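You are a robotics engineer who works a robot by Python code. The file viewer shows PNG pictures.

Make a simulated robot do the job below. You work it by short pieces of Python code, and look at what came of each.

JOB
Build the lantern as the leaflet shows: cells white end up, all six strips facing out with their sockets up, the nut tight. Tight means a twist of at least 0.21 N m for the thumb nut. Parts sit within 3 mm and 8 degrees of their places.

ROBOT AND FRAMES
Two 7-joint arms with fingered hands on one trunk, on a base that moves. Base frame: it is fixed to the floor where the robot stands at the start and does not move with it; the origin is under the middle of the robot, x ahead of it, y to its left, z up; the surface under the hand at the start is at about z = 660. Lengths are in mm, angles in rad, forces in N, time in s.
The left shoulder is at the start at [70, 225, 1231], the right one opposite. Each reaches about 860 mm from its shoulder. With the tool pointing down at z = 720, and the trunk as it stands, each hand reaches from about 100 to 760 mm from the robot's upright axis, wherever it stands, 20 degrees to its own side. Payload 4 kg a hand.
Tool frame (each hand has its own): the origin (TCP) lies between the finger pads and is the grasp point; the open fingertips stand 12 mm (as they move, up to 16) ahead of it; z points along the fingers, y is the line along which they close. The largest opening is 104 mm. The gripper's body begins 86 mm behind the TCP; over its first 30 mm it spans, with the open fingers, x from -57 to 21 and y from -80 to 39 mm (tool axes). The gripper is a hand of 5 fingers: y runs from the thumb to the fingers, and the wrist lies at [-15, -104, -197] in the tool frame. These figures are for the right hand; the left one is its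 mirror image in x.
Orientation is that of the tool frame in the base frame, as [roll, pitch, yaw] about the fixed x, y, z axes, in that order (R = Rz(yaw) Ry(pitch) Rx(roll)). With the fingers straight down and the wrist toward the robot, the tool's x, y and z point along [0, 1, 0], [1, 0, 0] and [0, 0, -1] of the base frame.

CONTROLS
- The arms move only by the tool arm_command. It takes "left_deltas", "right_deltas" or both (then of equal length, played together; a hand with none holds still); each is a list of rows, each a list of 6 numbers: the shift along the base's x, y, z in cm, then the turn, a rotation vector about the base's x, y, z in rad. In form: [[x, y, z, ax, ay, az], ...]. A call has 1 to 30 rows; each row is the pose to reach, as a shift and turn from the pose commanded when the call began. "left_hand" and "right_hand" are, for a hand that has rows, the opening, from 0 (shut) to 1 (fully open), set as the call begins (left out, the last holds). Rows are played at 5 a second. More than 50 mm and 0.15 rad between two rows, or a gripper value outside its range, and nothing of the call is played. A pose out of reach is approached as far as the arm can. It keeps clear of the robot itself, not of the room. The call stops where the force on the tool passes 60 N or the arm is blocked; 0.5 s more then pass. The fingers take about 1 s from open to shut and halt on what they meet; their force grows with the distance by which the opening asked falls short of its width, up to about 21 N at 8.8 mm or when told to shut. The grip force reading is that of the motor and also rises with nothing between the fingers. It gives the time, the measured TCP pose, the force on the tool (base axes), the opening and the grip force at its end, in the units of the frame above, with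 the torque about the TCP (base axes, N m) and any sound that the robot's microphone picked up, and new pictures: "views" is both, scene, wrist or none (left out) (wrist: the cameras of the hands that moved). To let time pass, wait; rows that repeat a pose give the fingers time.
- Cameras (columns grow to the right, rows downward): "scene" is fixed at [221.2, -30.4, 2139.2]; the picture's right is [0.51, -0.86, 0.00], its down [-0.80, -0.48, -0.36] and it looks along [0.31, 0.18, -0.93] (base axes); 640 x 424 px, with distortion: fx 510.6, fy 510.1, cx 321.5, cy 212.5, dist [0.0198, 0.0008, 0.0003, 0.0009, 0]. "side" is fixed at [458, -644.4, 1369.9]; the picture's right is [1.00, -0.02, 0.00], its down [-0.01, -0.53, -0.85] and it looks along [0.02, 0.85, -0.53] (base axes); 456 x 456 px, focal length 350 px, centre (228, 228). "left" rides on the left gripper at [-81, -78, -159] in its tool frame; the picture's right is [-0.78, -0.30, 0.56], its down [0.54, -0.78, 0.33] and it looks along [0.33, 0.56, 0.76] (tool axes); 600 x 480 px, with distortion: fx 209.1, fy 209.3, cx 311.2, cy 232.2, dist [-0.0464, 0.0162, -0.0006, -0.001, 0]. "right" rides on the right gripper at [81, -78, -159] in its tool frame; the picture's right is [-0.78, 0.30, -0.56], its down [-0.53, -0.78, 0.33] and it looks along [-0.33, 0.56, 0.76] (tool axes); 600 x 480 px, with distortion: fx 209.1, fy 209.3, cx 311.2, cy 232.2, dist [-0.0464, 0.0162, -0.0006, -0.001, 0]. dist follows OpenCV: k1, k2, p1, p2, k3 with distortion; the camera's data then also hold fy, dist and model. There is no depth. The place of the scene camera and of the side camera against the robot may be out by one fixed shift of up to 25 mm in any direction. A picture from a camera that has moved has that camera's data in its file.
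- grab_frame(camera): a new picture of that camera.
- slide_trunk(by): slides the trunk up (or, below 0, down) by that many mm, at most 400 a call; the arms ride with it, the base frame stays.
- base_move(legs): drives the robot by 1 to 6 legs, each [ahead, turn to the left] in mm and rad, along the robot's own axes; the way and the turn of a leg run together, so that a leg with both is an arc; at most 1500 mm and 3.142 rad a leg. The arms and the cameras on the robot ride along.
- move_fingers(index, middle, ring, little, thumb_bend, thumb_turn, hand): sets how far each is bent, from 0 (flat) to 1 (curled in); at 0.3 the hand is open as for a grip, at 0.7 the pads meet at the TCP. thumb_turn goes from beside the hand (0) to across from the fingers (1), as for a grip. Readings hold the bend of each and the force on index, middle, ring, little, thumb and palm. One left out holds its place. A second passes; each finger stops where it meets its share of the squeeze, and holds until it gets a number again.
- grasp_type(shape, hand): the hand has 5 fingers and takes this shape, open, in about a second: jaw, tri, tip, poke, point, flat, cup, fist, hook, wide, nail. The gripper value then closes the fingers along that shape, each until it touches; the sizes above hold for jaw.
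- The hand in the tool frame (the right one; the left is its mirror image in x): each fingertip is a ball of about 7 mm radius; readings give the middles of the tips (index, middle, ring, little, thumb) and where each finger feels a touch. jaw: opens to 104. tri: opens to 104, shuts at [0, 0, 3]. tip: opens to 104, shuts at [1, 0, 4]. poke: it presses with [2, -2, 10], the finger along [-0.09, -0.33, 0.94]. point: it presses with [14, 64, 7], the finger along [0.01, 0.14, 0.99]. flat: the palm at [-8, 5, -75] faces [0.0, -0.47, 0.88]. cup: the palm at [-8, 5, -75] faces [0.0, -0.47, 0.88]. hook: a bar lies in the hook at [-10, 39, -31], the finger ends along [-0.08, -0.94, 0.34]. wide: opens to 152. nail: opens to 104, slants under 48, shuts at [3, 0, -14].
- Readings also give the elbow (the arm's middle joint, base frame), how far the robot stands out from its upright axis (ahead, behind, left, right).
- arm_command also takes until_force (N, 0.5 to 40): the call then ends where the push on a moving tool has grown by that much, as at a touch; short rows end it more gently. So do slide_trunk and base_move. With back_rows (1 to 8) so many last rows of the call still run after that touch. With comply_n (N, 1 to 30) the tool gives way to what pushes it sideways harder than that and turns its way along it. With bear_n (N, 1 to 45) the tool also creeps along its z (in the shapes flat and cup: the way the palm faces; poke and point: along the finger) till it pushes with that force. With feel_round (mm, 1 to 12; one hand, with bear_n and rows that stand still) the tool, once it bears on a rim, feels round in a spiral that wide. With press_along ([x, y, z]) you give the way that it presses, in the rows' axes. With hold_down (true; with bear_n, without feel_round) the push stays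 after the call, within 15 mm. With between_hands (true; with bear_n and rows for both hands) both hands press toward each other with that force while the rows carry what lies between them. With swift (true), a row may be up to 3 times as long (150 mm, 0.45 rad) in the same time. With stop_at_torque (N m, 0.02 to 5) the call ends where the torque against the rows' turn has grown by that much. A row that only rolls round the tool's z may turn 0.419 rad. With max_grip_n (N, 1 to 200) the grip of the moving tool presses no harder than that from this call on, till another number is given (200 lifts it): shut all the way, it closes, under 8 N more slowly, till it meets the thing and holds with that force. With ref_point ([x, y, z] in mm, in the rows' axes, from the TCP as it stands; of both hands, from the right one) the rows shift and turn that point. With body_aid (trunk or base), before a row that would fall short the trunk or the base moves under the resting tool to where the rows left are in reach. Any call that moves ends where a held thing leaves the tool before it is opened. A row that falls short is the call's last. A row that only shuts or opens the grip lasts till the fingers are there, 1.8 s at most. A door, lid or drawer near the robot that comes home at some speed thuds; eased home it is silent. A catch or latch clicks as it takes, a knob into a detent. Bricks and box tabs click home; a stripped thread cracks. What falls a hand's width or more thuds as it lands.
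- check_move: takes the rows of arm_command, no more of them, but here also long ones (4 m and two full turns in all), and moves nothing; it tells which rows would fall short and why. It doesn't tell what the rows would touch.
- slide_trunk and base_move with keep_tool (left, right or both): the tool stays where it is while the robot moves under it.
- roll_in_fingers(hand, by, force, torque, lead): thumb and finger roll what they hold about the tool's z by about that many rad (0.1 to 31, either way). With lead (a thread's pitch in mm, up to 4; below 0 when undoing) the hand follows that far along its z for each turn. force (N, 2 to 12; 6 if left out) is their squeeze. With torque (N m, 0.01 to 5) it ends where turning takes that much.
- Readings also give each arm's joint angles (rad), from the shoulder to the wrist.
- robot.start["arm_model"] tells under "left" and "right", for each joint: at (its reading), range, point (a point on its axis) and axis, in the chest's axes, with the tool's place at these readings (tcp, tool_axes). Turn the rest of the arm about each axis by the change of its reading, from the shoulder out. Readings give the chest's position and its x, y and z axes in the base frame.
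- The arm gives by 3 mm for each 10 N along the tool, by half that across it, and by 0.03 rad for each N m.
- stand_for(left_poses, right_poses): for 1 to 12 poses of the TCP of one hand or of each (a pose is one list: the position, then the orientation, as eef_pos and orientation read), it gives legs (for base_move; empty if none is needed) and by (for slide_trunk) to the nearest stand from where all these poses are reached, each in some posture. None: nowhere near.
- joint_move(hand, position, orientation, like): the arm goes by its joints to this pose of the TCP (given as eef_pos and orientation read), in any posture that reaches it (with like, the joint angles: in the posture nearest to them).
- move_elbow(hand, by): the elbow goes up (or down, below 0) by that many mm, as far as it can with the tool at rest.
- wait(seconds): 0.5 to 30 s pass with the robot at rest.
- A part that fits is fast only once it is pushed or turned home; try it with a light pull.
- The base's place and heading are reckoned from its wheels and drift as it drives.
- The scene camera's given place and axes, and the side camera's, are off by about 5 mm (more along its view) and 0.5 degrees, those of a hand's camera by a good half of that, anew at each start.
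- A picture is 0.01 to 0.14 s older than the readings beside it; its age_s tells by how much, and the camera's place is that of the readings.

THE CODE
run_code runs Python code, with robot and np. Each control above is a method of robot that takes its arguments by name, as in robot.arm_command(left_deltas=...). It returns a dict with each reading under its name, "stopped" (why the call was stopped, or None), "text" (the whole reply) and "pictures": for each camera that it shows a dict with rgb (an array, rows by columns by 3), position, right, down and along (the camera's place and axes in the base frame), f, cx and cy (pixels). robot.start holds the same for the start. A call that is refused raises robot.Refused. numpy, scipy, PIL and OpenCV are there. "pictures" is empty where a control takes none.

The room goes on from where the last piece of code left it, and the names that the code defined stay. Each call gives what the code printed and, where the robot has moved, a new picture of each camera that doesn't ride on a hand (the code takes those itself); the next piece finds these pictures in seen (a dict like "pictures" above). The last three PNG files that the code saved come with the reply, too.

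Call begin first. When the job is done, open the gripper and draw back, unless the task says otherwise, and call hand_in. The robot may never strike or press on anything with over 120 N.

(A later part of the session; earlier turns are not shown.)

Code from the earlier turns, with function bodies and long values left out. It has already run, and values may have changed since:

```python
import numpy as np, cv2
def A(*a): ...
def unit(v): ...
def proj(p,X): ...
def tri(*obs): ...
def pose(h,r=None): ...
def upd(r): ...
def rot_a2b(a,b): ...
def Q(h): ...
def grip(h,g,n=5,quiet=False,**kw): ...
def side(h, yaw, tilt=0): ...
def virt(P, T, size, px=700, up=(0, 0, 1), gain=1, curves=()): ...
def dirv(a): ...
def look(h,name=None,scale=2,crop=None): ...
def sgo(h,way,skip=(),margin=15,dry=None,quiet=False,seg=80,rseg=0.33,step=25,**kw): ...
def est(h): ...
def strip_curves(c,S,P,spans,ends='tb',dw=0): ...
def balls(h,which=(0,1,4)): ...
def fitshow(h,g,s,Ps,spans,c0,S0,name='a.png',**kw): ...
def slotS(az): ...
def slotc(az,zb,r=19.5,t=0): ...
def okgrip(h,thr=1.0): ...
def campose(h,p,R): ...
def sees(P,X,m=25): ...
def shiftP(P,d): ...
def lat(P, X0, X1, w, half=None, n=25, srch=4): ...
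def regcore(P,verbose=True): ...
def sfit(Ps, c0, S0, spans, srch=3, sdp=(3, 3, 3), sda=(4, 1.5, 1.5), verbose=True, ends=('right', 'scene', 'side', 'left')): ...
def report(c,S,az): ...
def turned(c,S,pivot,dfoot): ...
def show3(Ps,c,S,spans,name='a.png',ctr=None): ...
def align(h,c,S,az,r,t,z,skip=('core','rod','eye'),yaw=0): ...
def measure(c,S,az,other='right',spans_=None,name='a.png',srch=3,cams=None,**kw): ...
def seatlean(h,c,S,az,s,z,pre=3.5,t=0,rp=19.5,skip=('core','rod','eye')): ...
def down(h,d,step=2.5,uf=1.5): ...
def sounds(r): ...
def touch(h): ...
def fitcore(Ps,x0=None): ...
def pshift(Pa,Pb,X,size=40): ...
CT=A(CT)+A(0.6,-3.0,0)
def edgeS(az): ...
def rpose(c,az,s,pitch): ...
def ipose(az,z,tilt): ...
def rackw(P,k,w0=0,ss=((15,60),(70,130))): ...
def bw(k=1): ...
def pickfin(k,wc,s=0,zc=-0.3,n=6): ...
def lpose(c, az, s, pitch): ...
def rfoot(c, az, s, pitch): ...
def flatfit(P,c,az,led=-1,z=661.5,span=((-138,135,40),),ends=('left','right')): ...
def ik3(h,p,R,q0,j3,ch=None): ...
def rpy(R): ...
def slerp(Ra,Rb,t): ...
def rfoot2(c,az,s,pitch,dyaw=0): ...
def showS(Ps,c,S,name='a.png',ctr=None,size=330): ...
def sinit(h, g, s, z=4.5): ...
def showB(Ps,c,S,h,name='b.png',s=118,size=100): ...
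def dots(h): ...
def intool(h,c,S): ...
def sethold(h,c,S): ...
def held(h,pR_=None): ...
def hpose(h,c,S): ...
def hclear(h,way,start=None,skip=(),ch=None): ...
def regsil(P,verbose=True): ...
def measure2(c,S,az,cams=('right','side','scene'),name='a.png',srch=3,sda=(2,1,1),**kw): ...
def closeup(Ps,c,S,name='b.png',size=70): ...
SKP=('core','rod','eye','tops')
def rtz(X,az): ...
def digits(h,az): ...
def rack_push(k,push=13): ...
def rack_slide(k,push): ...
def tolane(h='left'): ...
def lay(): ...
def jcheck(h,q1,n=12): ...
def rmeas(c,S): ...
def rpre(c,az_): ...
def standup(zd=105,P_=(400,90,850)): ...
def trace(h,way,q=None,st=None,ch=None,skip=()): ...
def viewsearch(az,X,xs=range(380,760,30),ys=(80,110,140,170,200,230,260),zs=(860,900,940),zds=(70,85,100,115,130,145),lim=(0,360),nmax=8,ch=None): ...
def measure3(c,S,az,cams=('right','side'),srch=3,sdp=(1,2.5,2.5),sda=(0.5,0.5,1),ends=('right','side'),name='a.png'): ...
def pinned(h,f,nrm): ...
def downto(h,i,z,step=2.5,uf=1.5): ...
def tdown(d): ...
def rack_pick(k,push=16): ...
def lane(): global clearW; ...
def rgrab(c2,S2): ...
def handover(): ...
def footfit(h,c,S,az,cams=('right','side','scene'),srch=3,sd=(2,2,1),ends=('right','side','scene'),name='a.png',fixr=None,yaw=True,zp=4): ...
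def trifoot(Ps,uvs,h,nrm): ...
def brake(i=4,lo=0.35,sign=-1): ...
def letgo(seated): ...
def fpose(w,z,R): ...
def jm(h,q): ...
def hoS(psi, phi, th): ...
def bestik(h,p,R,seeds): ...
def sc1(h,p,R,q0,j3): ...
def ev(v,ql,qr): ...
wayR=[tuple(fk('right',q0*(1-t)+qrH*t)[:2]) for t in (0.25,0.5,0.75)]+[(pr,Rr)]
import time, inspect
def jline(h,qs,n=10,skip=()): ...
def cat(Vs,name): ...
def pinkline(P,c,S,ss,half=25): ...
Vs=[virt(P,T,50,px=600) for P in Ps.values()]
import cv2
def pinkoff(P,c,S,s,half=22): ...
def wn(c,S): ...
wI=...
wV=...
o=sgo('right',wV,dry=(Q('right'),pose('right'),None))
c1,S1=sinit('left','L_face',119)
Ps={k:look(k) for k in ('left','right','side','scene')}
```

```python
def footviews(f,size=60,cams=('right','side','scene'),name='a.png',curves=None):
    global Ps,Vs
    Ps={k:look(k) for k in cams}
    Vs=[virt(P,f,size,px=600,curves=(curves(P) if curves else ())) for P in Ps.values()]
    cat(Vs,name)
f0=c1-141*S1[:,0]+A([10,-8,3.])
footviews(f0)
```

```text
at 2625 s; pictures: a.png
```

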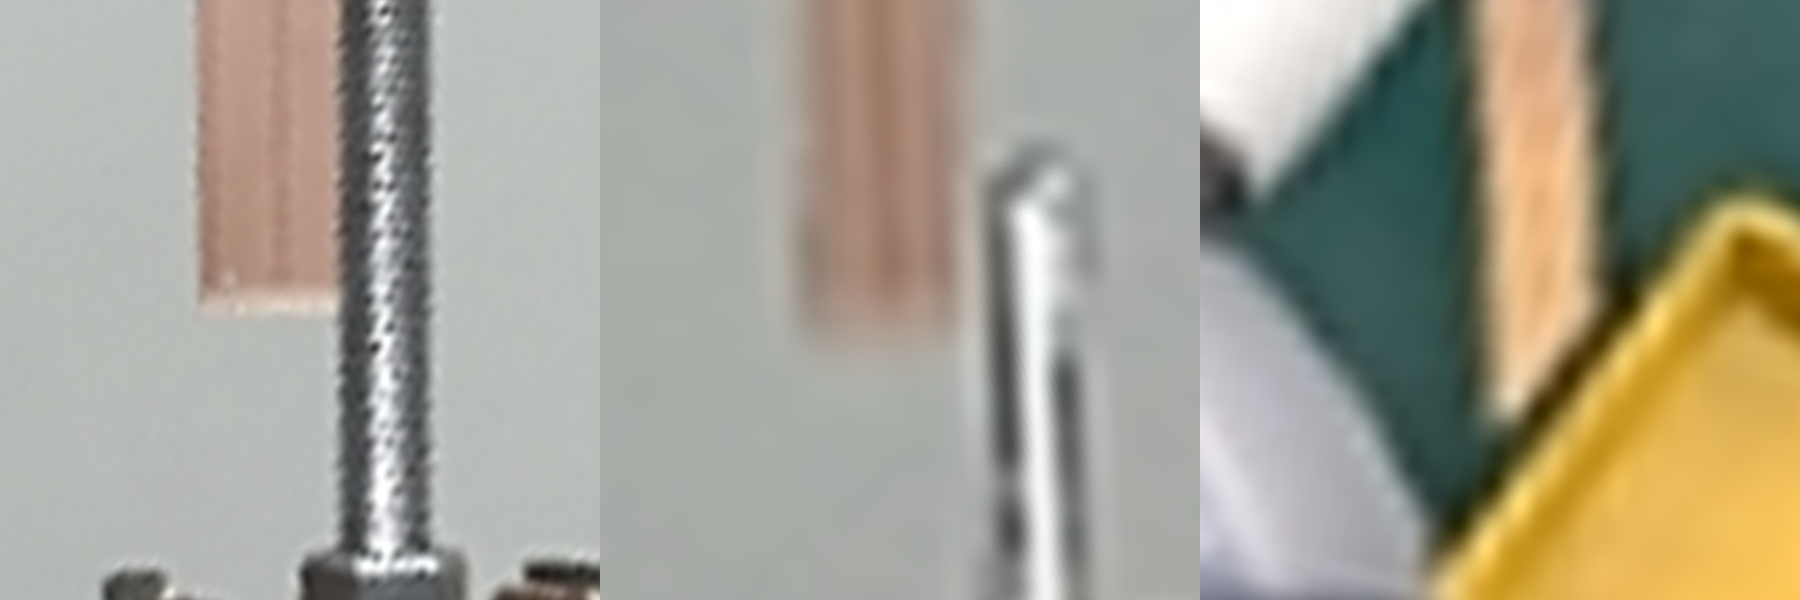

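```python
f,res=tri((Vs[0],(273,312)),(Vs[1],(278,342)),(Vs[2],(347,367)))
print(f,res,rtz(f,104.3))
for V in Vs: print(np.round(proj(V,A([571.8,241.4,1060.]))),np.round(proj(V,A([571.8,241.4,1092.]))),np.round(proj(V,A([571.8,241.4,1041.5]))))
c2,S2=pinned('left',f,S1[:,2]); print(c2,np.round(S2,3)); print(rtz(c2+119*S2[:,0],104.3), rtz(c2-141*S2[:,0],104.3))
print(touch('left'))
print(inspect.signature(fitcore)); 
```

```text
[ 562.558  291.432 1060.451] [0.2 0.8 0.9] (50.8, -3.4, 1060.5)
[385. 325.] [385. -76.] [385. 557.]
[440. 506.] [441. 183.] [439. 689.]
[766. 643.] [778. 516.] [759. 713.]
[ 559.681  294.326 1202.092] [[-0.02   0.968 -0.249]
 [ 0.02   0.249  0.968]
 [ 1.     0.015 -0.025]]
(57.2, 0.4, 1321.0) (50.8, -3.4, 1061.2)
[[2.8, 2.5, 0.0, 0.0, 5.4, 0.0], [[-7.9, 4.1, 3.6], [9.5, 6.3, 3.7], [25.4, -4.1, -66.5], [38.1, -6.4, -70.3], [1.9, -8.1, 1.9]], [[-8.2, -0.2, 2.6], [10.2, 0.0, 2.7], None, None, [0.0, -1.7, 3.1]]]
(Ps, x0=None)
at 2625 s; pictures: none, as the robot has not moved
```

```python
az=104.3
sethold('left',c2,S2)
print(SKP)
o=align('left',c2,S2,az,32,0,42,skip=SKP)
c,S=held('left'); f0=c-141*S[:,0]; print(rtz(f0,az), touch('left'))
def footc(c,S):
    return lambda P: strip_curves(c,S,P,((-140,-100,12),),ends='b')
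footviews(f0,curves=footc(c,S))
```

```text
('core', 'rod', 'eye', 'tops')
(30.7, 0.9, 1048.2) [[2.6, 2.8, 0.1, 0.0, 5.3, 0.0], [[-7.9, 4.1, 3.6], [8.6, 5.2, 2.6], [25.4, -4.1, -66.5], [38.1, -6.4, -70.3], [1.9, -8.1, 1.9]], [[-7.5, -0.9, 2.9], [10.5, -0.2, 1.1], None, None, [0.1, -3.6, 3.5]]]
at 2628 s; pictures: scene, side, a.png
```

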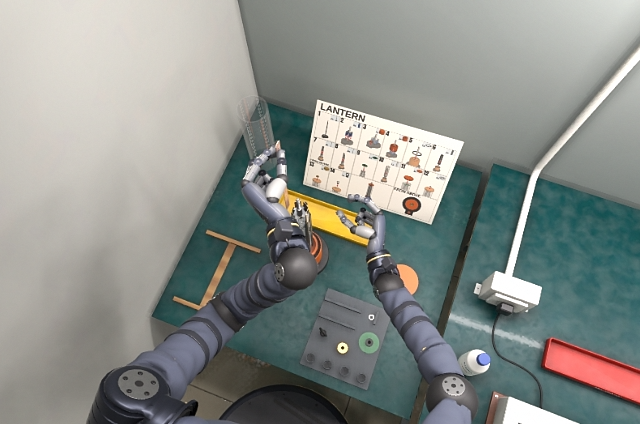

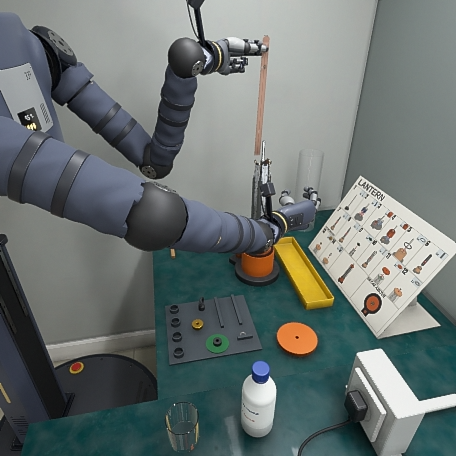

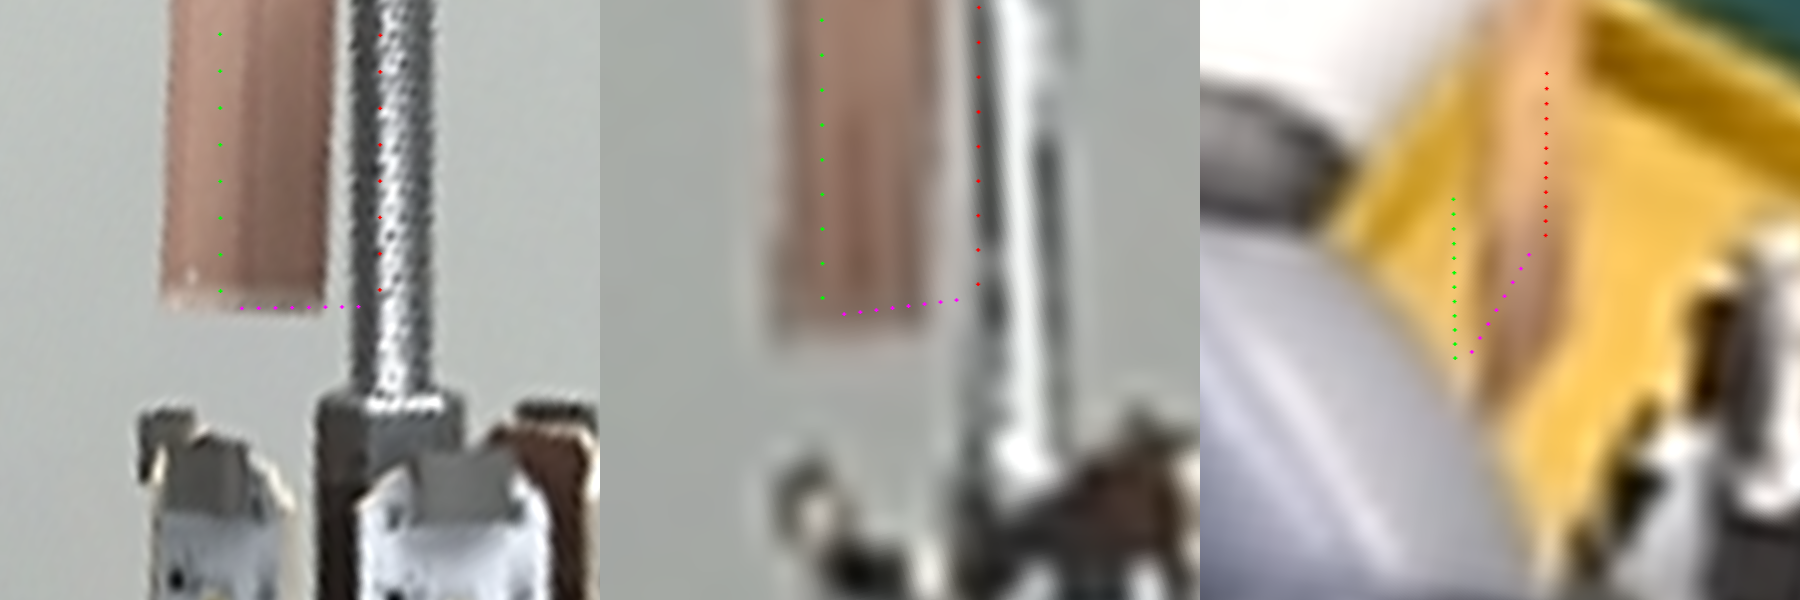

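```python
f,res=tri((Vs[0],(243,312)),(Vs[1],(248,340)),(Vs[2],(320,362)))
print(f,res,rtz(f,az))
c2,S2=pinned('left',f,slotS(az)[:,2]); sethold('left',c2,S2); print(np.round(S2,3))
def edges(P,c,S,z,half=20):
    s=(z-c[2])/S[2,0]; X0=c+s*S[:,0]; d=unit(X0-A(P['position'])); e=unit(np.cross(d,A([0,0,1.])))
    ws=np.arange(-half,half+.01,0.1)
    pts=A([X0+w*e+dz*S[:,0] for dz in (-2,0,2) for w in ws])
    uv=A([proj(P,p) for p in pts]).reshape(-1,2)
    v=cv2.remap(P['rgb'].astype(np.float32),uv[:,0].astype(np.float32)[None],uv[:,1].astype(np.float32)[None],cv2.INTER_LINEAR)[0].reshape(3,-1,3).mean(0)
    return ws,v,e,d
P=Ps['right']
import matplotlib; matplotlib.use('Agg')
```

```text
[ 558.361  264.905 1047.164] [0.6 1.2 1.6] (26.1, 7.2, 1047.2)
[[ 0.019  0.969 -0.247]
 [ 0.024  0.247  0.969]
 [ 1.    -0.025 -0.019]]
Traceback (most recent call last):
  File "code470", line 12, in <module>
    import matplotlib; matplotlib.use('Agg')
    ^^^^^^^^^^^^^^^^^
ModuleNotFoundError: No module named 'matplotlib'
at 2628 s; pictures: none, as the robot has not moved
```

```python
def ledge(P,c,S,zs):
    # left edge of the strip against the wall: offset from the model's left edge (mm, + = right in picture)
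    out=[]
    for z in zs:
        s=(z-c[2])/S[2,0]
        if not sees(P,c+s*S[:,0],8): continue
        ws,v,e,d=edges(P,c,S,z)
        pk_=v[:,0]-v[:,2]; bg=np.median(pk_[:40]); 
        hw=7.5*abs(S[:,1]@e)+0.8*abs(S[:,2]@e)
        i=np.argmax(pk_>bg+14)
        if i<20: continue
        top=np.median(pk_[i+15:i+50]); th=(bg+top)/2
        j=np.argmax(pk_>th)
        k=len(pk_)-1-np.argmax(pk_[::-1]>th)
        out.append((z,ws[j]+hw,ws[k]-hw))
    return A(out),e
def rodoff(P,zs=(1050,1060,1070,1080)):
    o=[]
    for z in zs:
        ws,v,e,d=edges(P,A([571.8,241.4,z]),slotS(0),z,half=10)
        g=v.mean(1); bg=np.median(g[-25:]); m=g<bg-45
        k=len(g)-1-np.argmax(m[::-1]); o.append(ws[k])
    return A(o)
o,e=ledge(P,c2,S2,np.arange(1052,1180,10)); print(np.round(o,1),e); print(rodoff(P))
```

```text
[[1052.    -1.1   -0.3]
 [1062.    -0.8   -0.2]
 [1072.    -0.6    0.2]
 [1082.    -0.5    0.5]
 [1092.    -0.3    0.6]
 [1102.    -0.2    0.8]
 [1112.    -0.     1. ]
 [1122.     0.2    1.2]
 [1132.     0.6    1.4]
 [1142.     3.6    1.7]
 [1152.     8.3    1.9]] [ 1.     0.018 -0.   ]
[3.4 3.3 3.3 3.3]
at 2628 s; pictures: none, as the robot has not moved
```

```python
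o,e=ledge(Ps['side'],c2,S2,np.arange(1055,1330,20)); print(np.round(np.c_[o,(o[:,1]+o[:,2])/2],1),e); print(rodoff(Ps['side']))
```

```text
Traceback (most recent call last):
  File "code472", line 1, in <module>
    o,e=ledge(Ps['side'],c2,S2,np.arange(1055,1330,20)); print(np.round(np.c_[o,(o[:,1]+o[:,2])/2],1),e); print(rodoff(Ps['side']))
        ~~~~~^^^^^^^^^^^^^^^^^^^^^^^^^^^^^^^^^^^^^^^^^^
  File "code471", line 6, in ledge
    if not sees(P,c+s*S[:,0],8): continue
           ~~~~^^^^^^^^^^^^^^^^
  File "code274", line 9, in sees
    return all(m<u<600-m and m<v<480-m and HM[P['h']][int(v),int(u)] for u,v in uv)
  File "code274", line 9, in <genexpr>
    return all(m<u<600-m and m<v<480-m and HM[P['h']][int(v),int(u)] for u,v in uv)
                                           ~~^^^^^^^^
KeyError: 'side'
at 2628 s; pictures: none, as the robot has not moved
```

```python
def ledge(P,c,S,zs):
    out=[]
    for z in zs:
        s=(z-c[2])/S[2,0]
        if P['h'] in ('left','right') and not sees(P,c+s*S[:,0],25): continue
        ws,v,e,d=edges(P,c,S,z)
        pk_=v[:,0]-v[:,2]; bg=np.median(pk_[:40])
        hw=7.5*abs(S[:,1]@e)+0.8*abs(S[:,2]@e)
        i=np.argmax(pk_>bg+14)
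        if i<20: continue
        top=np.median(pk_[i+15:i+50]); th=(bg+top)/2
        j=np.argmax(pk_>th)
        k=len(pk_)-1-np.argmax(pk_[::-1]>th)
        out.append((z,ws[j]+hw,ws[k]-hw,(ws[j]+ws[k])/2))
    return A(out),e
o,e=ledge(Ps['side'],c2,S2,np.arange(1055,1330,20)); print(np.round(o,1),e); print(rodoff(Ps['side']))
```

```text
[[1055.    -1.7    0.6   -0.5]
 [1075.    -1.3    1.2   -0. ]
 [1095.    -1.2    1.8    0.3]
 [1115.    -0.9    1.8    0.5]
 [1135.    -0.8    2.6    0.9]
 [1155.    -0.4    2.6    1.1]
 [1175.     0.3    2.7    1.5]
 [1195.     0.4    3.2    1.8]
 [1215.     0.6    3.7    2.2]
 [1235.     1.4    3.3    2.4]
 [1255.     1.3    4.     2.7]
 [1275.     1.7    4.3    3. ]
 [1295.     1.6    5.2    3.4]
 [1315.     2.7    5.8    4.3]] [ 0.994 -0.113  0.   ]
[10.   3.1  3.1 -3. ]
at 2628 s; pictures: none, as the robot has not moved
```

```python
tdir=dirv(az+90) if len(dirv(az+90))==3 else A([*dirv(az+90),0]); rdir=A([tdir[1],-tdir[0],0])
print(tdir,rdir)
def refit(c,S,df,dp):
    f=c-141*S[:,0]+df; p=c+119*S[:,0]+dp
    u=unit(p-f); S_=rot_a2b(S[:,0],u)@S
    return p-119*u,S_
c3,S3=refit(c2,S2,0.6*tdir,-3.7*tdir); sethold('left',c3,S3)
print(intool('left',c3,S3))
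o=align('left',c3,S3,az,32,0,42,skip=SKP)
r=robot.wait(seconds=0.7); upd(r)
c,S=held('left'); f0=c-141*S[:,0]; print(rtz(f0,az), touch('left'))
footviews(f0,curves=footc(c,S))
o,e=ledge(Ps['right'],c,S,np.arange(1052,1180,15)); print(np.round(o,1))
o,e=ledge(Ps['side'],c,S,np.arange(1055,1330,40)); print(np.round(o,1))
showB([look('left'),Ps['side']],c,S,'left',name='b.png',size=70)
```

```text
[-0.969 -0.247  0.   ] [-0.247  0.969  0.   ]
left s 116.5 strip in tool [0.2 0.  8.2] u [-0.999 -0.04   0.028] n [-0.04   0.999 -0.004]
116.54801642934416
(30.9, -1.3, 1048.0) [[2.5, 2.6, 0.0, 0.0, 5.1, 0.1], [[-9.4, 4.0, 3.8], [9.4, 7.0, 4.1], [25.4, -4.1, -66.5], [38.1, -6.4, -70.3], [0.8, -8.2, 3.5]], [[-8.3, -1.6, 4.2], [9.0, 0.3, 2.5], None, None, [-0.2, -1.9, 3.0]]]
[[1052.     4.4    4.8    4.6]
 [1067.     4.2   -4.5   -0.1]
 [1082.     3.9   -4.6   -0.3]
 [1097.     3.6   -3.5    0.1]
 [1112.     3.3    3.9    3.6]
 [1127.     3.2    3.6    3.4]
 [1142.     2.8    3.4    3.1]]
[[1055.     2.5   -0.1    1.2]
 [1095.     2.     4.8    3.4]
 [1135.     1.3    3.8    2.6]
 [1175.     0.7    3.2    2. ]
 [1215.    -0.     2.2    1.1]
 [1255.    -0.8    1.6    0.4]
 [1295.    -3.1    2.6   -0.2]]
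at 2629 s; pictures: scene, side, a.png, b.png
```

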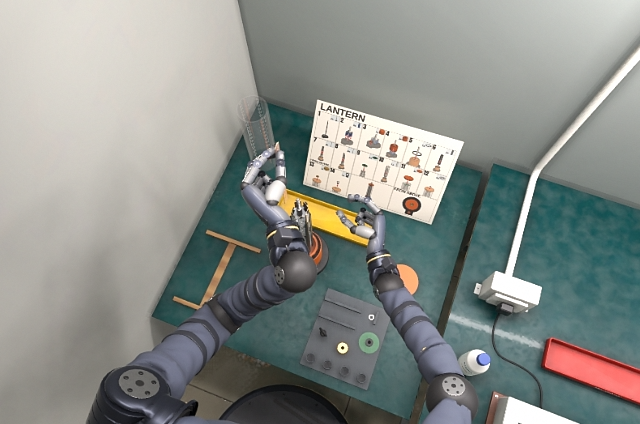

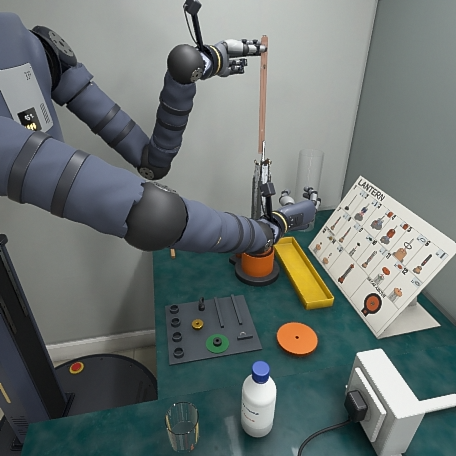

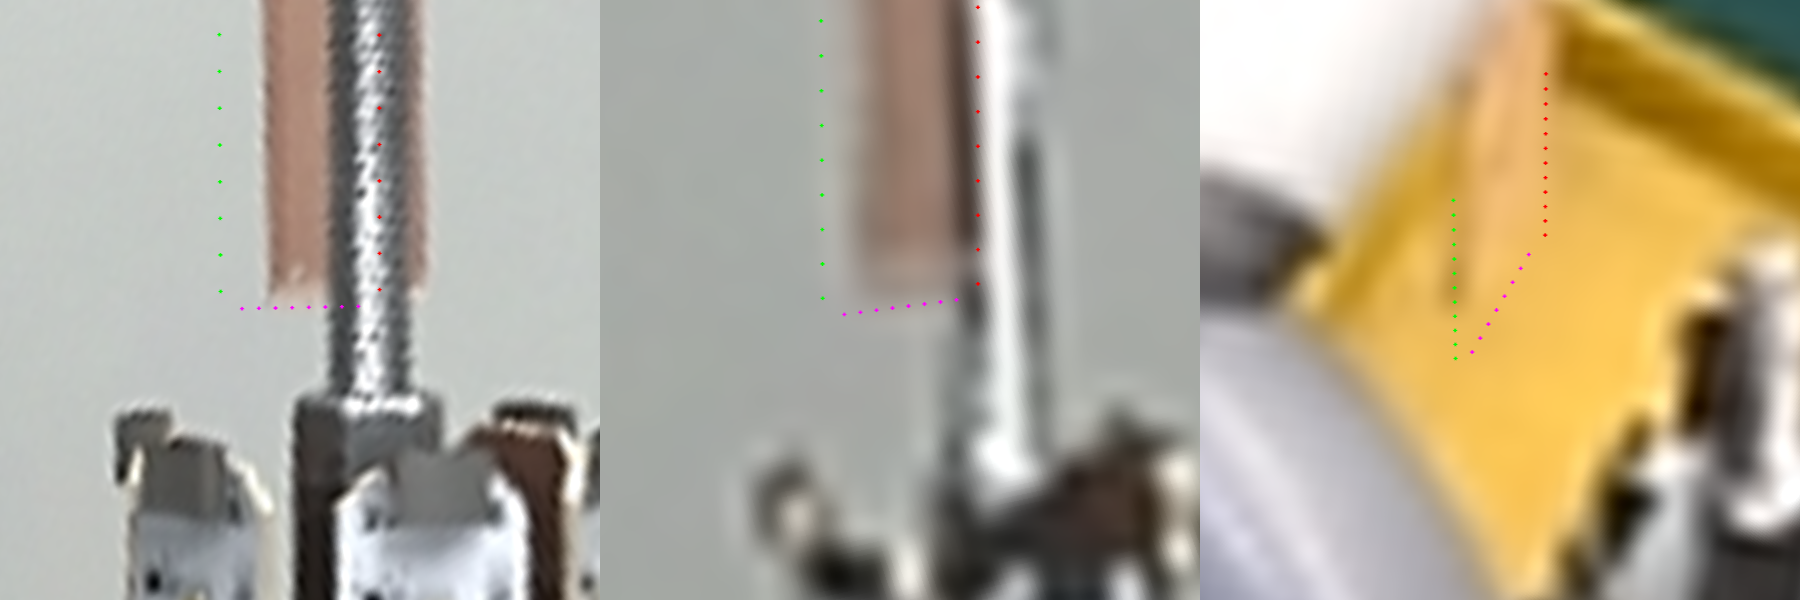

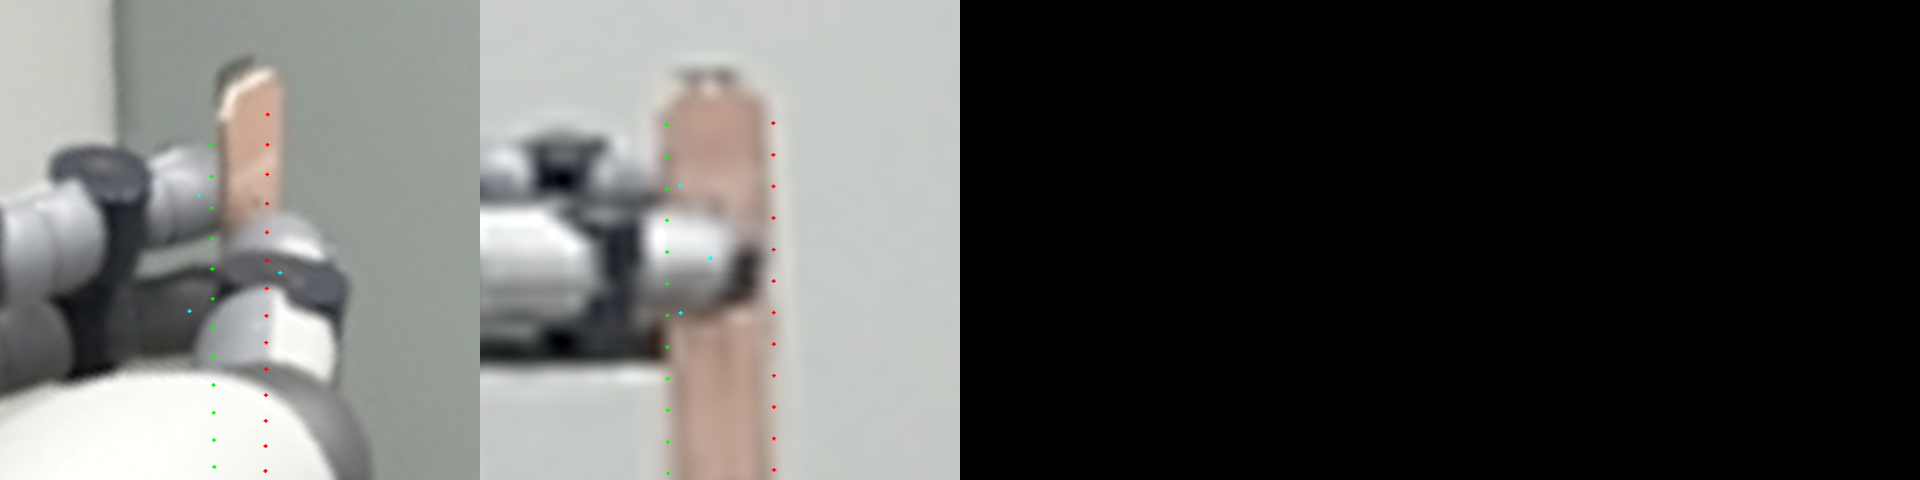

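```python
def track(c,S,P=None,verbose=True):
    P=P or look('right')
    o,e=ledge(P,c,S,np.arange(1050,1150,8))
    zf=(c-141*S[:,0])[2]; zp=(c+117*S[:,0])[2]
    o=o[o[:,0]<zp-60]
    w=(zp-o[:,0])/(zp-zf); y=o[:,1]+0.8
    d=np.median(y/w)
    if verbose: print('edge',np.round(y,1),'foot off %.1f'%d)
    return d,e
c3,S3=refit(c,S,-2.3*tdir+1.5*rdir,0*tdir); sethold('left',c3,S3)
o=align('left',c3,S3,az,35,0,20,skip=SKP)
c,S=held('left'); o=align('left',c,S,az,35,0,-4,skip=SKP)
c,S=held('left'); f0=c-141*S[:,0]; print(rtz(f0,az), touch('left'))
d,e=track(c,S)
footviews(f0,curves=footc(c,S),size=100)
```

```text
(35.3, 1.1, 1001.7) [[2.7, 2.6, 0.0, 0.1, 5.2, 0.0], [[-9.2, 4.8, 3.9], [8.6, 4.8, 4.0], [25.4, -4.1, -66.5], [38.1, -6.4, -70.3], [0.6, -7.6, 0.8]], [[-9.2, -0.8, 4.4], [9.9, -0.6, 2.8], None, None, [0.6, -1.0, 2.3]]]
edge [ 4.6  4.4  4.2  4.   3.8  3.7  3.5  3.4  3.2  3.1  3.3  7.  10.5] foot off 5.6
at 2632 s; pictures: scene, side, a.png
```

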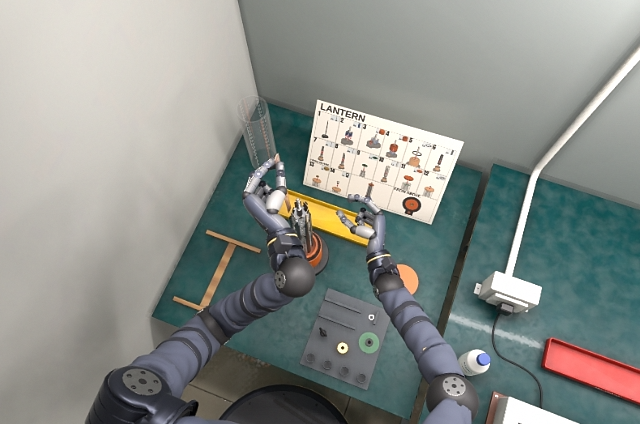

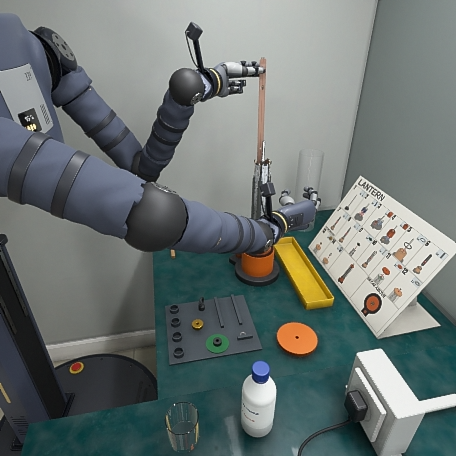

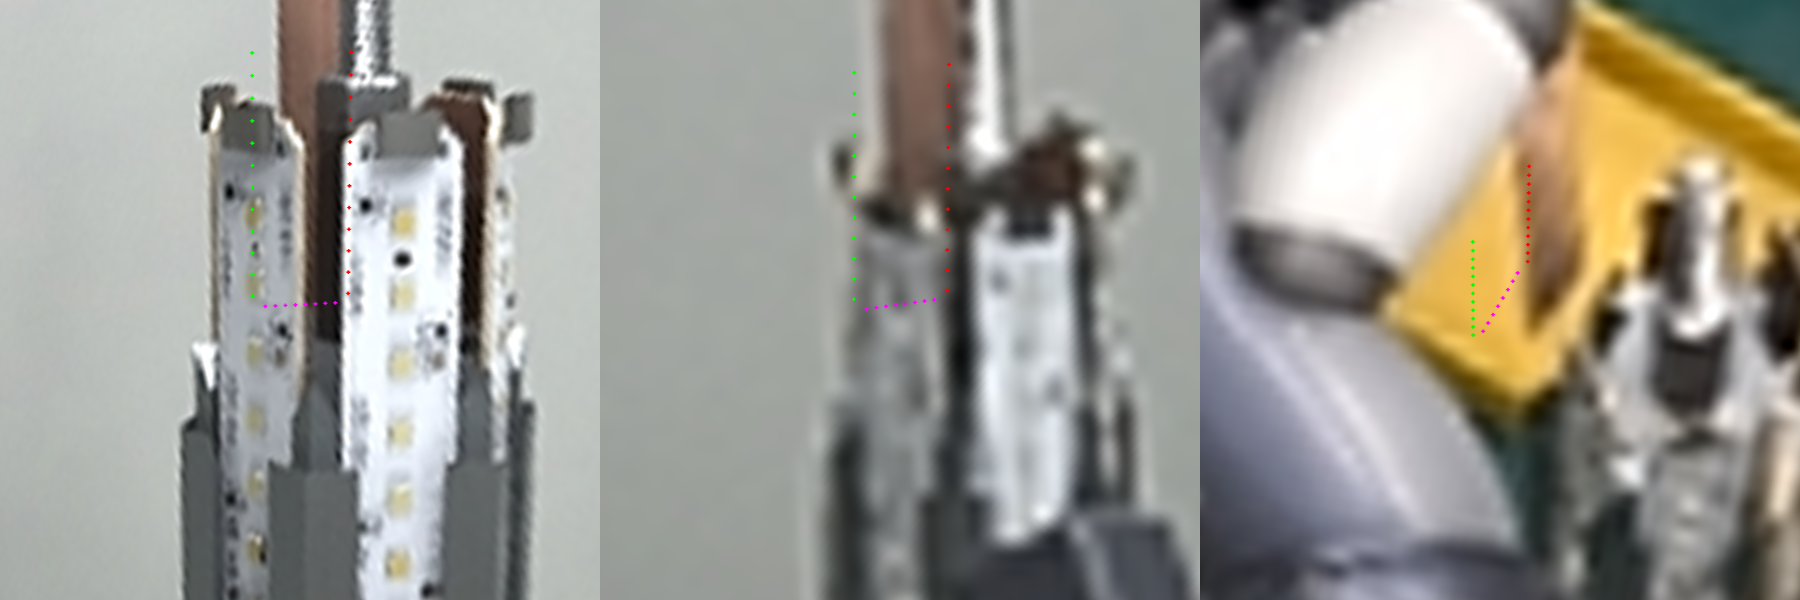

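```python
c3,S3=refit(c,S,A([5.6,-7.3,0]),0*tdir); sethold('left',c3,S3)
print(rtz(c3-141*S3[:,0],az))
o=align('left',c3,S3,az,28,0,-4,skip=SKP)
c,S=held('left'); print(rtz(c-141*S[:,0],az)); d,e=track(c,S)
c3,S3=refit(c,S,-d*tdir*0.96,0*tdir); sethold('left',c3,S3); print(rtz(c3-141*S3[:,0],az))
o=seatlean('left',c3,S3,az,117,-4,pre=7,skip=SKP)
c,S=held('left'); f0=c-141*S[:,0]; print(rtz(f0,az),rtz(c+117*S[:,0],az), touch('left'))
# ideal seated model for comparison
def seated(c,S):
    f=c-141*S[:,0]; fi=A([CT[0],CT[1],f[2]])+19.5*rdir
    return refit(c,S,fi-f,0*tdir)
ci,Si=seated(c,S); d,e=track(ci,Si)
footviews(ci-141*Si[:,0],curves=footc(ci,Si),size=100)
```

```text
(26.9, -2.5, 1001.9)
(26.2, 1.4, 1002.4)
edge [1.5 1.6 1.5 1.5 1.5 1.5 1.4 1.4 1.5 1.5 1.5 1.5 1.6] foot off 2.2
(26.2, -0.7, 1002.4)
(14.7, -1.3, 1000.7) (20.3, -0.8, 1258.7) [[2.4, 3.0, 0.0, 0.0, 5.4, 0.1], [[-9.3, 5.1, 3.9], [8.6, 4.8, 4.0], [25.4, -4.1, -66.5], [38.1, -6.4, -70.3], [0.0, -7.5, 3.1]], [[-9.2, -1.3, 3.9], [8.6, 0.1, 3.2], None, None, [-0.6, -2.0, 2.8]]]
edge [0.5 0.4 0.5 0.4 0.5 0.4 0.4 0.4 0.4 0.4 0.4 0.4 0.5] foot off 0.6
at 2634 s; pictures: scene, side, a.png
```

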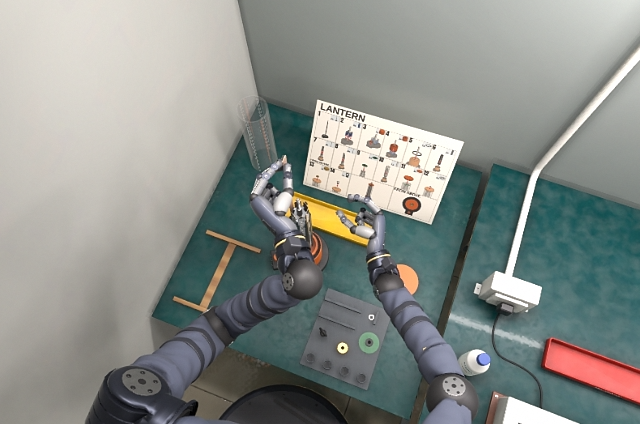

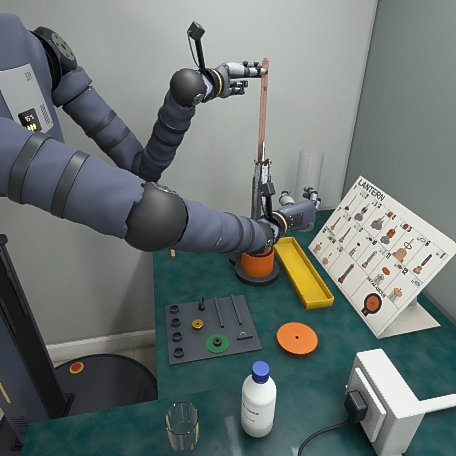

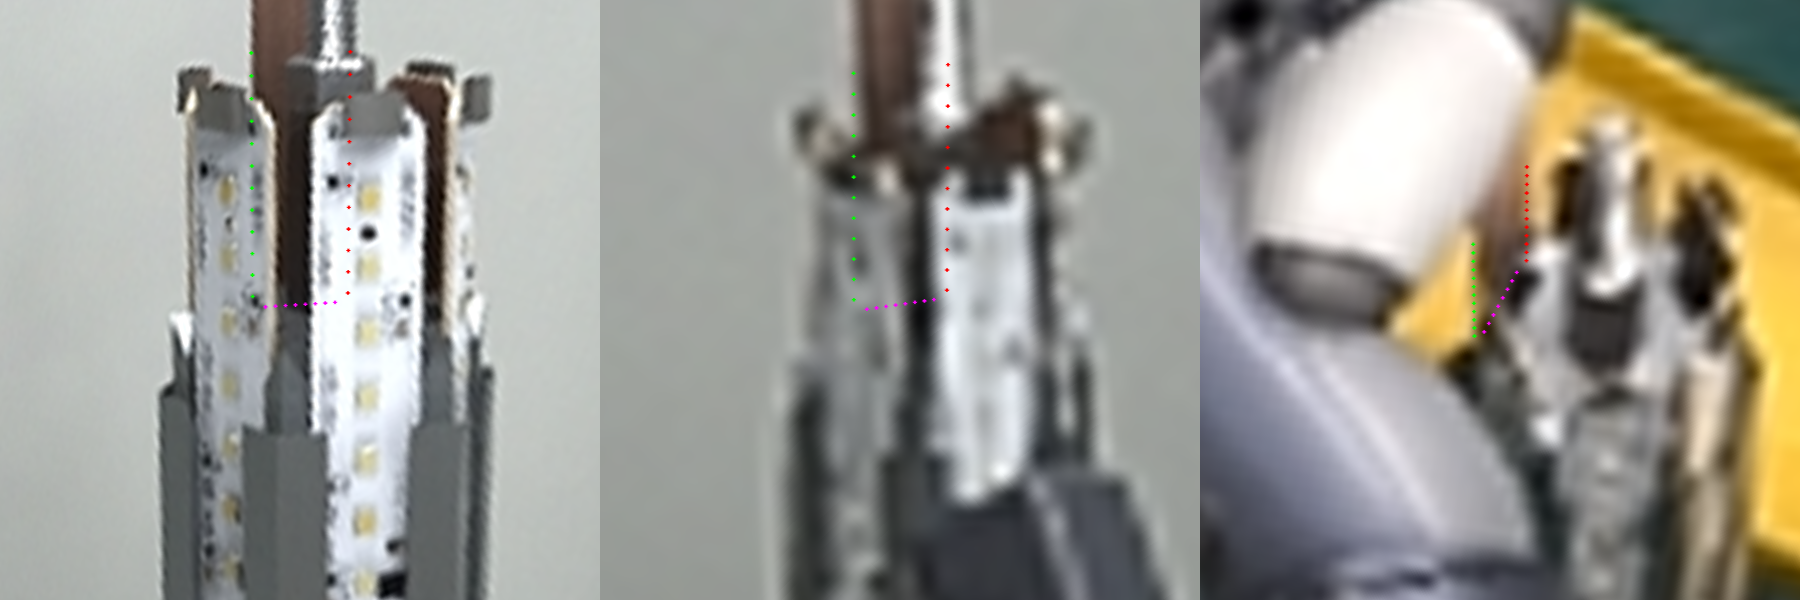

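```python
z0=est('left')[0][2]
o=down('left',26,step=1.5)
print('went',z0-est('left')[0][2], touch('left'))
c,S=held('left'); ci,Si=seated(c,S); print(rtz(ci-141*Si[:,0],az)); d,e=track(ci,Si)
footviews(A([*CT[:2],1000.])+19.5*rdir,curves=footc(ci,Si),size=100)
```

```text
down -26.8 F [ 0.23  0.08 -0.15] [2.2, 3.5, 0.0, 0.0, 5.5, 0.1] None
went 26.67222319219013 [[2.2, 3.5, 0.0, 0.0, 5.5, 0.1], [[-10.2, 4.7, 4.2], [8.7, 5.0, 2.9], [25.4, -4.1, -66.5], [38.1, -6.4, -70.3], [0.0, -7.5, 3.1]], [[-9.2, -0.3, 3.6], [9.1, 0.6, 3.6], None, None, [-0.3, -1.8, 3.4]]]
(19.5, 0.0, 974.0)
edge [0.2 0.2 0.2 0.1 0.2 0.1 0.1 0.2 0.1 0.2 0.1 0.1 0.2] foot off 0.2
at 2639 s; pictures: scene, side, a.png
```

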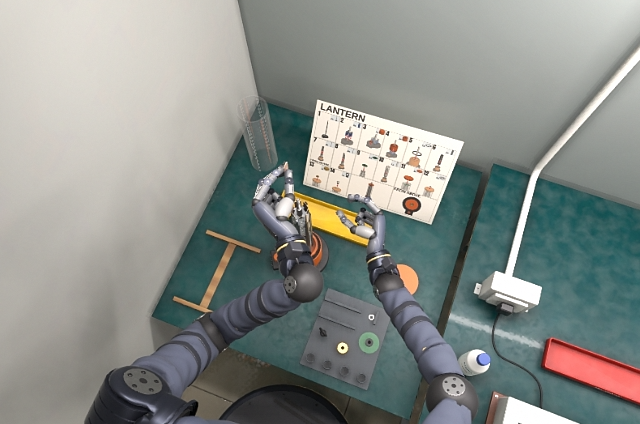

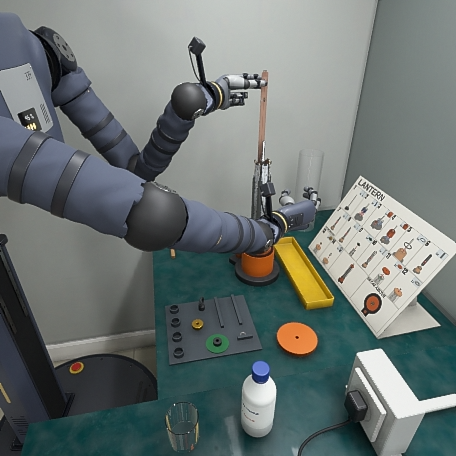

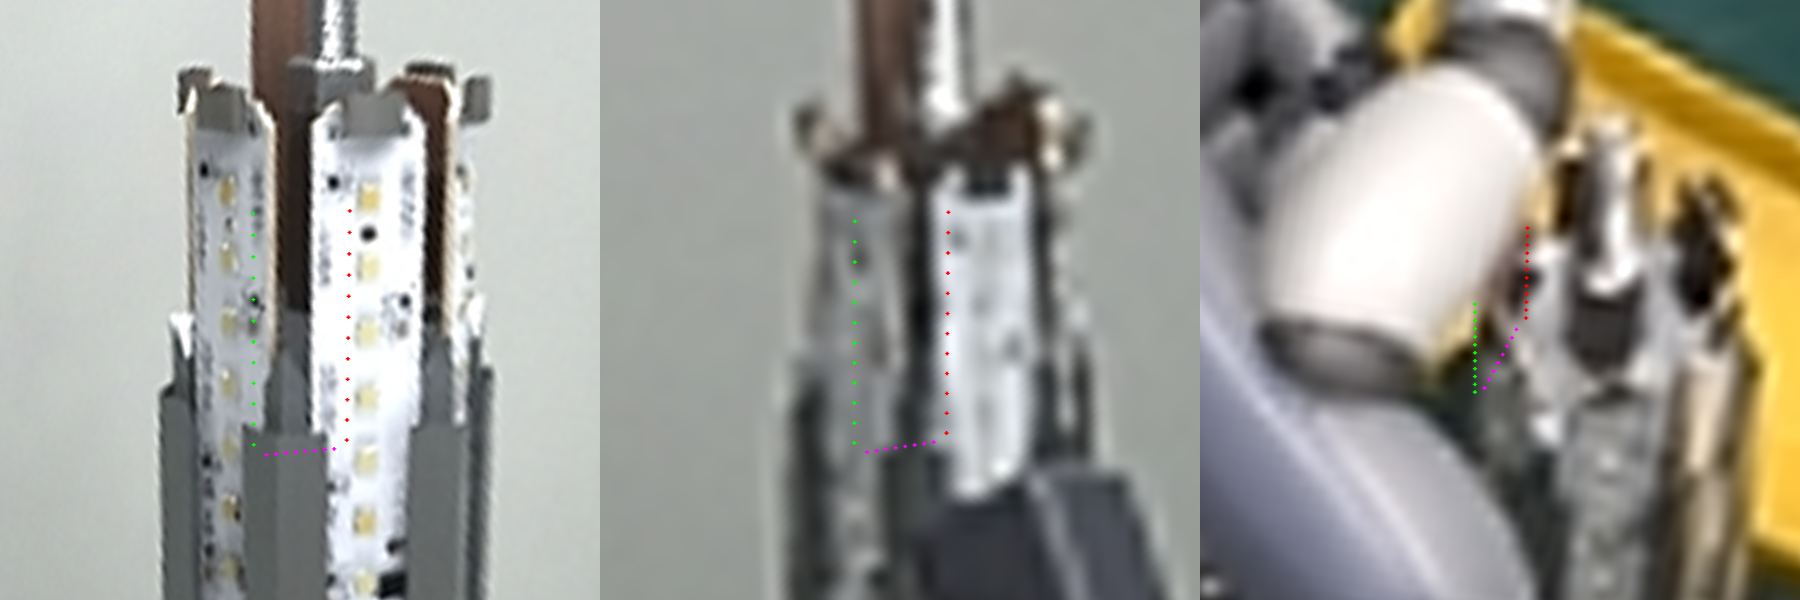

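```python
print(digits('left',az))
pe,Re=est('left')
zt=balls('left')[2][2]
trace('left',[(pe+A([0,0,1108-zt]),Re)],skip=SKP)
o=down('left',60,step=2.5,uf=3)
print(digits('left',az), np.round(Q('left'),2))
c,S=held('left'); ci,Si=seated(c,S); d,e=track(ci,Si)
```

```text
digits r,t,z [(24.2, 2.8, 1241.8), (23.8, 4.1, 1222.9), (11.6, 3.9, 1232.0)] tool z az rel -90.2 x [ 0.007 -0.034 -0.999]
None
[ 560.  259. 1191.] zd 14 [ 0.38  0.16 -0.52  2.07 -1.17 -1.63  2.45] 0.000 [152.  92.]
[ 560.  258. 1149.] zd 14 [ 0.3   0.18 -0.54  2.02 -1.19 -1.59  2.58] 0.000 [148.  89.]
[ 560.  258. 1108.] zd 14 [ 0.24  0.19 -0.55  1.94 -1.22 -1.56  2.71] 0.000 [145.  86.]
down -60.5 F [ 0.07  0.45 -0.48] [2.5, 3.3, 0.0, 0.0, 5.8, 0.1] None
digits r,t,z [(25.9, 2.7, 1181.4), (25.5, 4.0, 1162.5), (13.3, 3.9, 1171.7)] tool z az rel -90.2 x [ 0.007 -0.034 -0.999]
None [ 0.34  0.18 -0.53  2.05 -1.18 -1.62  2.51]
edge [ 0.1 -0.  -0.  -0.1 -0.  -0.  -0.1 -0.1] foot off -0.1
at 2645 s; pictures: scene, side
```

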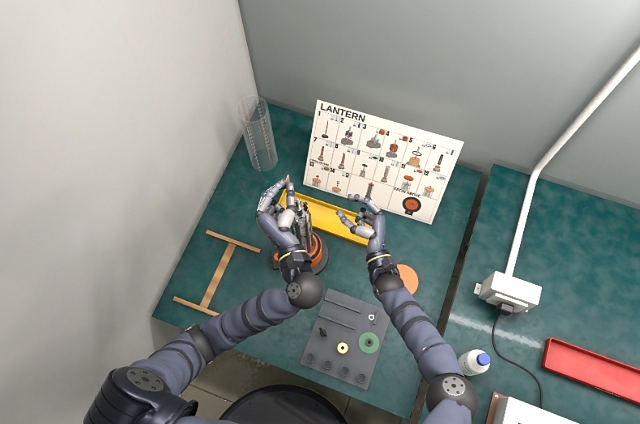

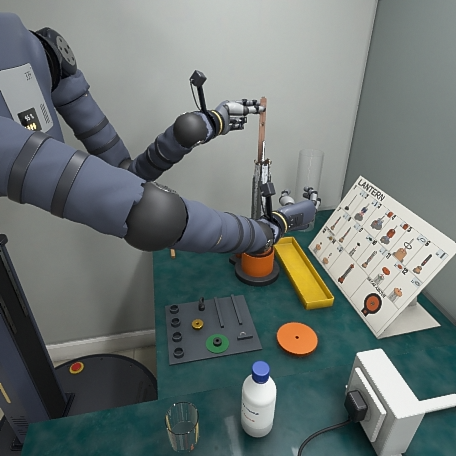

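```python
zt=balls('left')[2][2]
o=down('left',zt-1108,step=2.5,uf=3)
digits('left',az); print(np.round(Q('left'),2))
Ps={k:look(k) for k in ('left','right','side')}
Vs=[virt(P,A([565,250,1080.]),160,px=600) for P in Ps.values()]; cat(Vs,'a.png')
```

```text
down -63.2 F [ 0.22  0.19 -0.02] [3.5, 2.1, 0.1, 0.0, 5.5, 0.0] None
digits r,t,z [(24.6, 1.3, 1117.8), (24.8, 3.3, 1099.4), (13.5, 4.0, 1107.6)] tool z az rel -90.3 x [ 0.008 -0.034 -0.999]
[ 0.24  0.2  -0.55  1.95 -1.22 -1.56  2.71]
at 2652 s; pictures: scene, side, a.png
```

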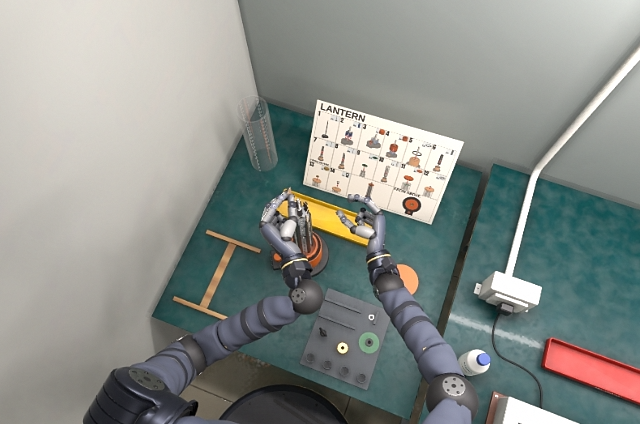

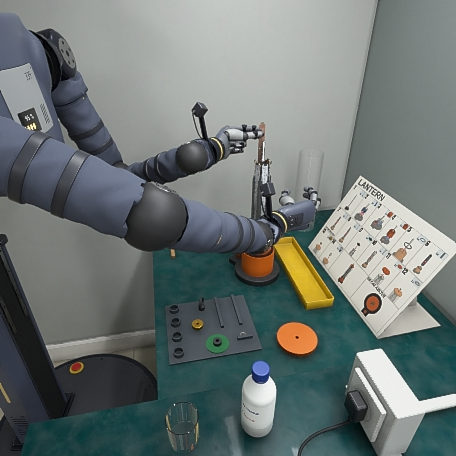

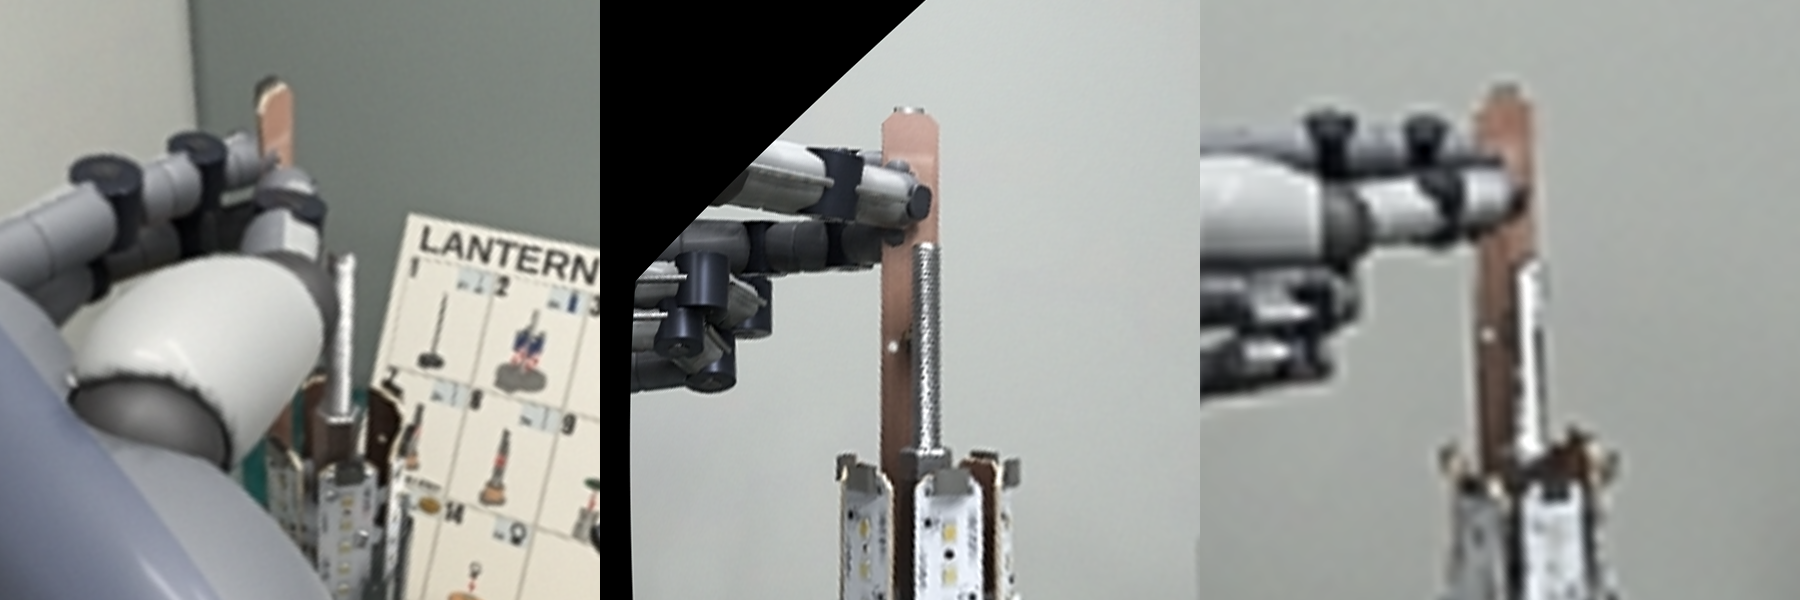

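```python
def toptrack():
    P=look('right'); V=virt(P,A([567,260,1090.]),140,px=700)
    return V
r=robot.move_fingers(hand='left',thumb_bend=0.63); upd(r); print(r['left_finger forces'],sounds(r)); digits('left',az)
V1=toptrack()
ff=r['left_finger forces']
if ff[0]+ff[1]>0.2:
    r=robot.move_fingers(hand='left',thumb_bend=0.25); upd(r); print(r['left_finger forces'],sounds(r)); digits('left',az)
V2=toptrack(); cat([V1,V2],'a.png')
```

```text
[0.4, 0.1, 0.0, 0.0, 0.0, 0.0] []
digits r,t,z [(25.2, 1.3, 1117.8), (25.4, 3.3, 1099.4), (4.9, 2.7, 1109.2)] tool z az rel -90.2 x [ 0.008 -0.034 -0.999]
[0.3, 0.3, 0.0, 0.1, 0.0, 0.1] []
digits r,t,z [(25.1, 1.3, 1117.8), (26.4, 2.6, 1098.6), (-27.2, 3.7, 1102.8)] tool z az rel -90.2 x [ 0.008 -0.034 -0.999]
at 2654 s; pictures: scene, side, a.png
```

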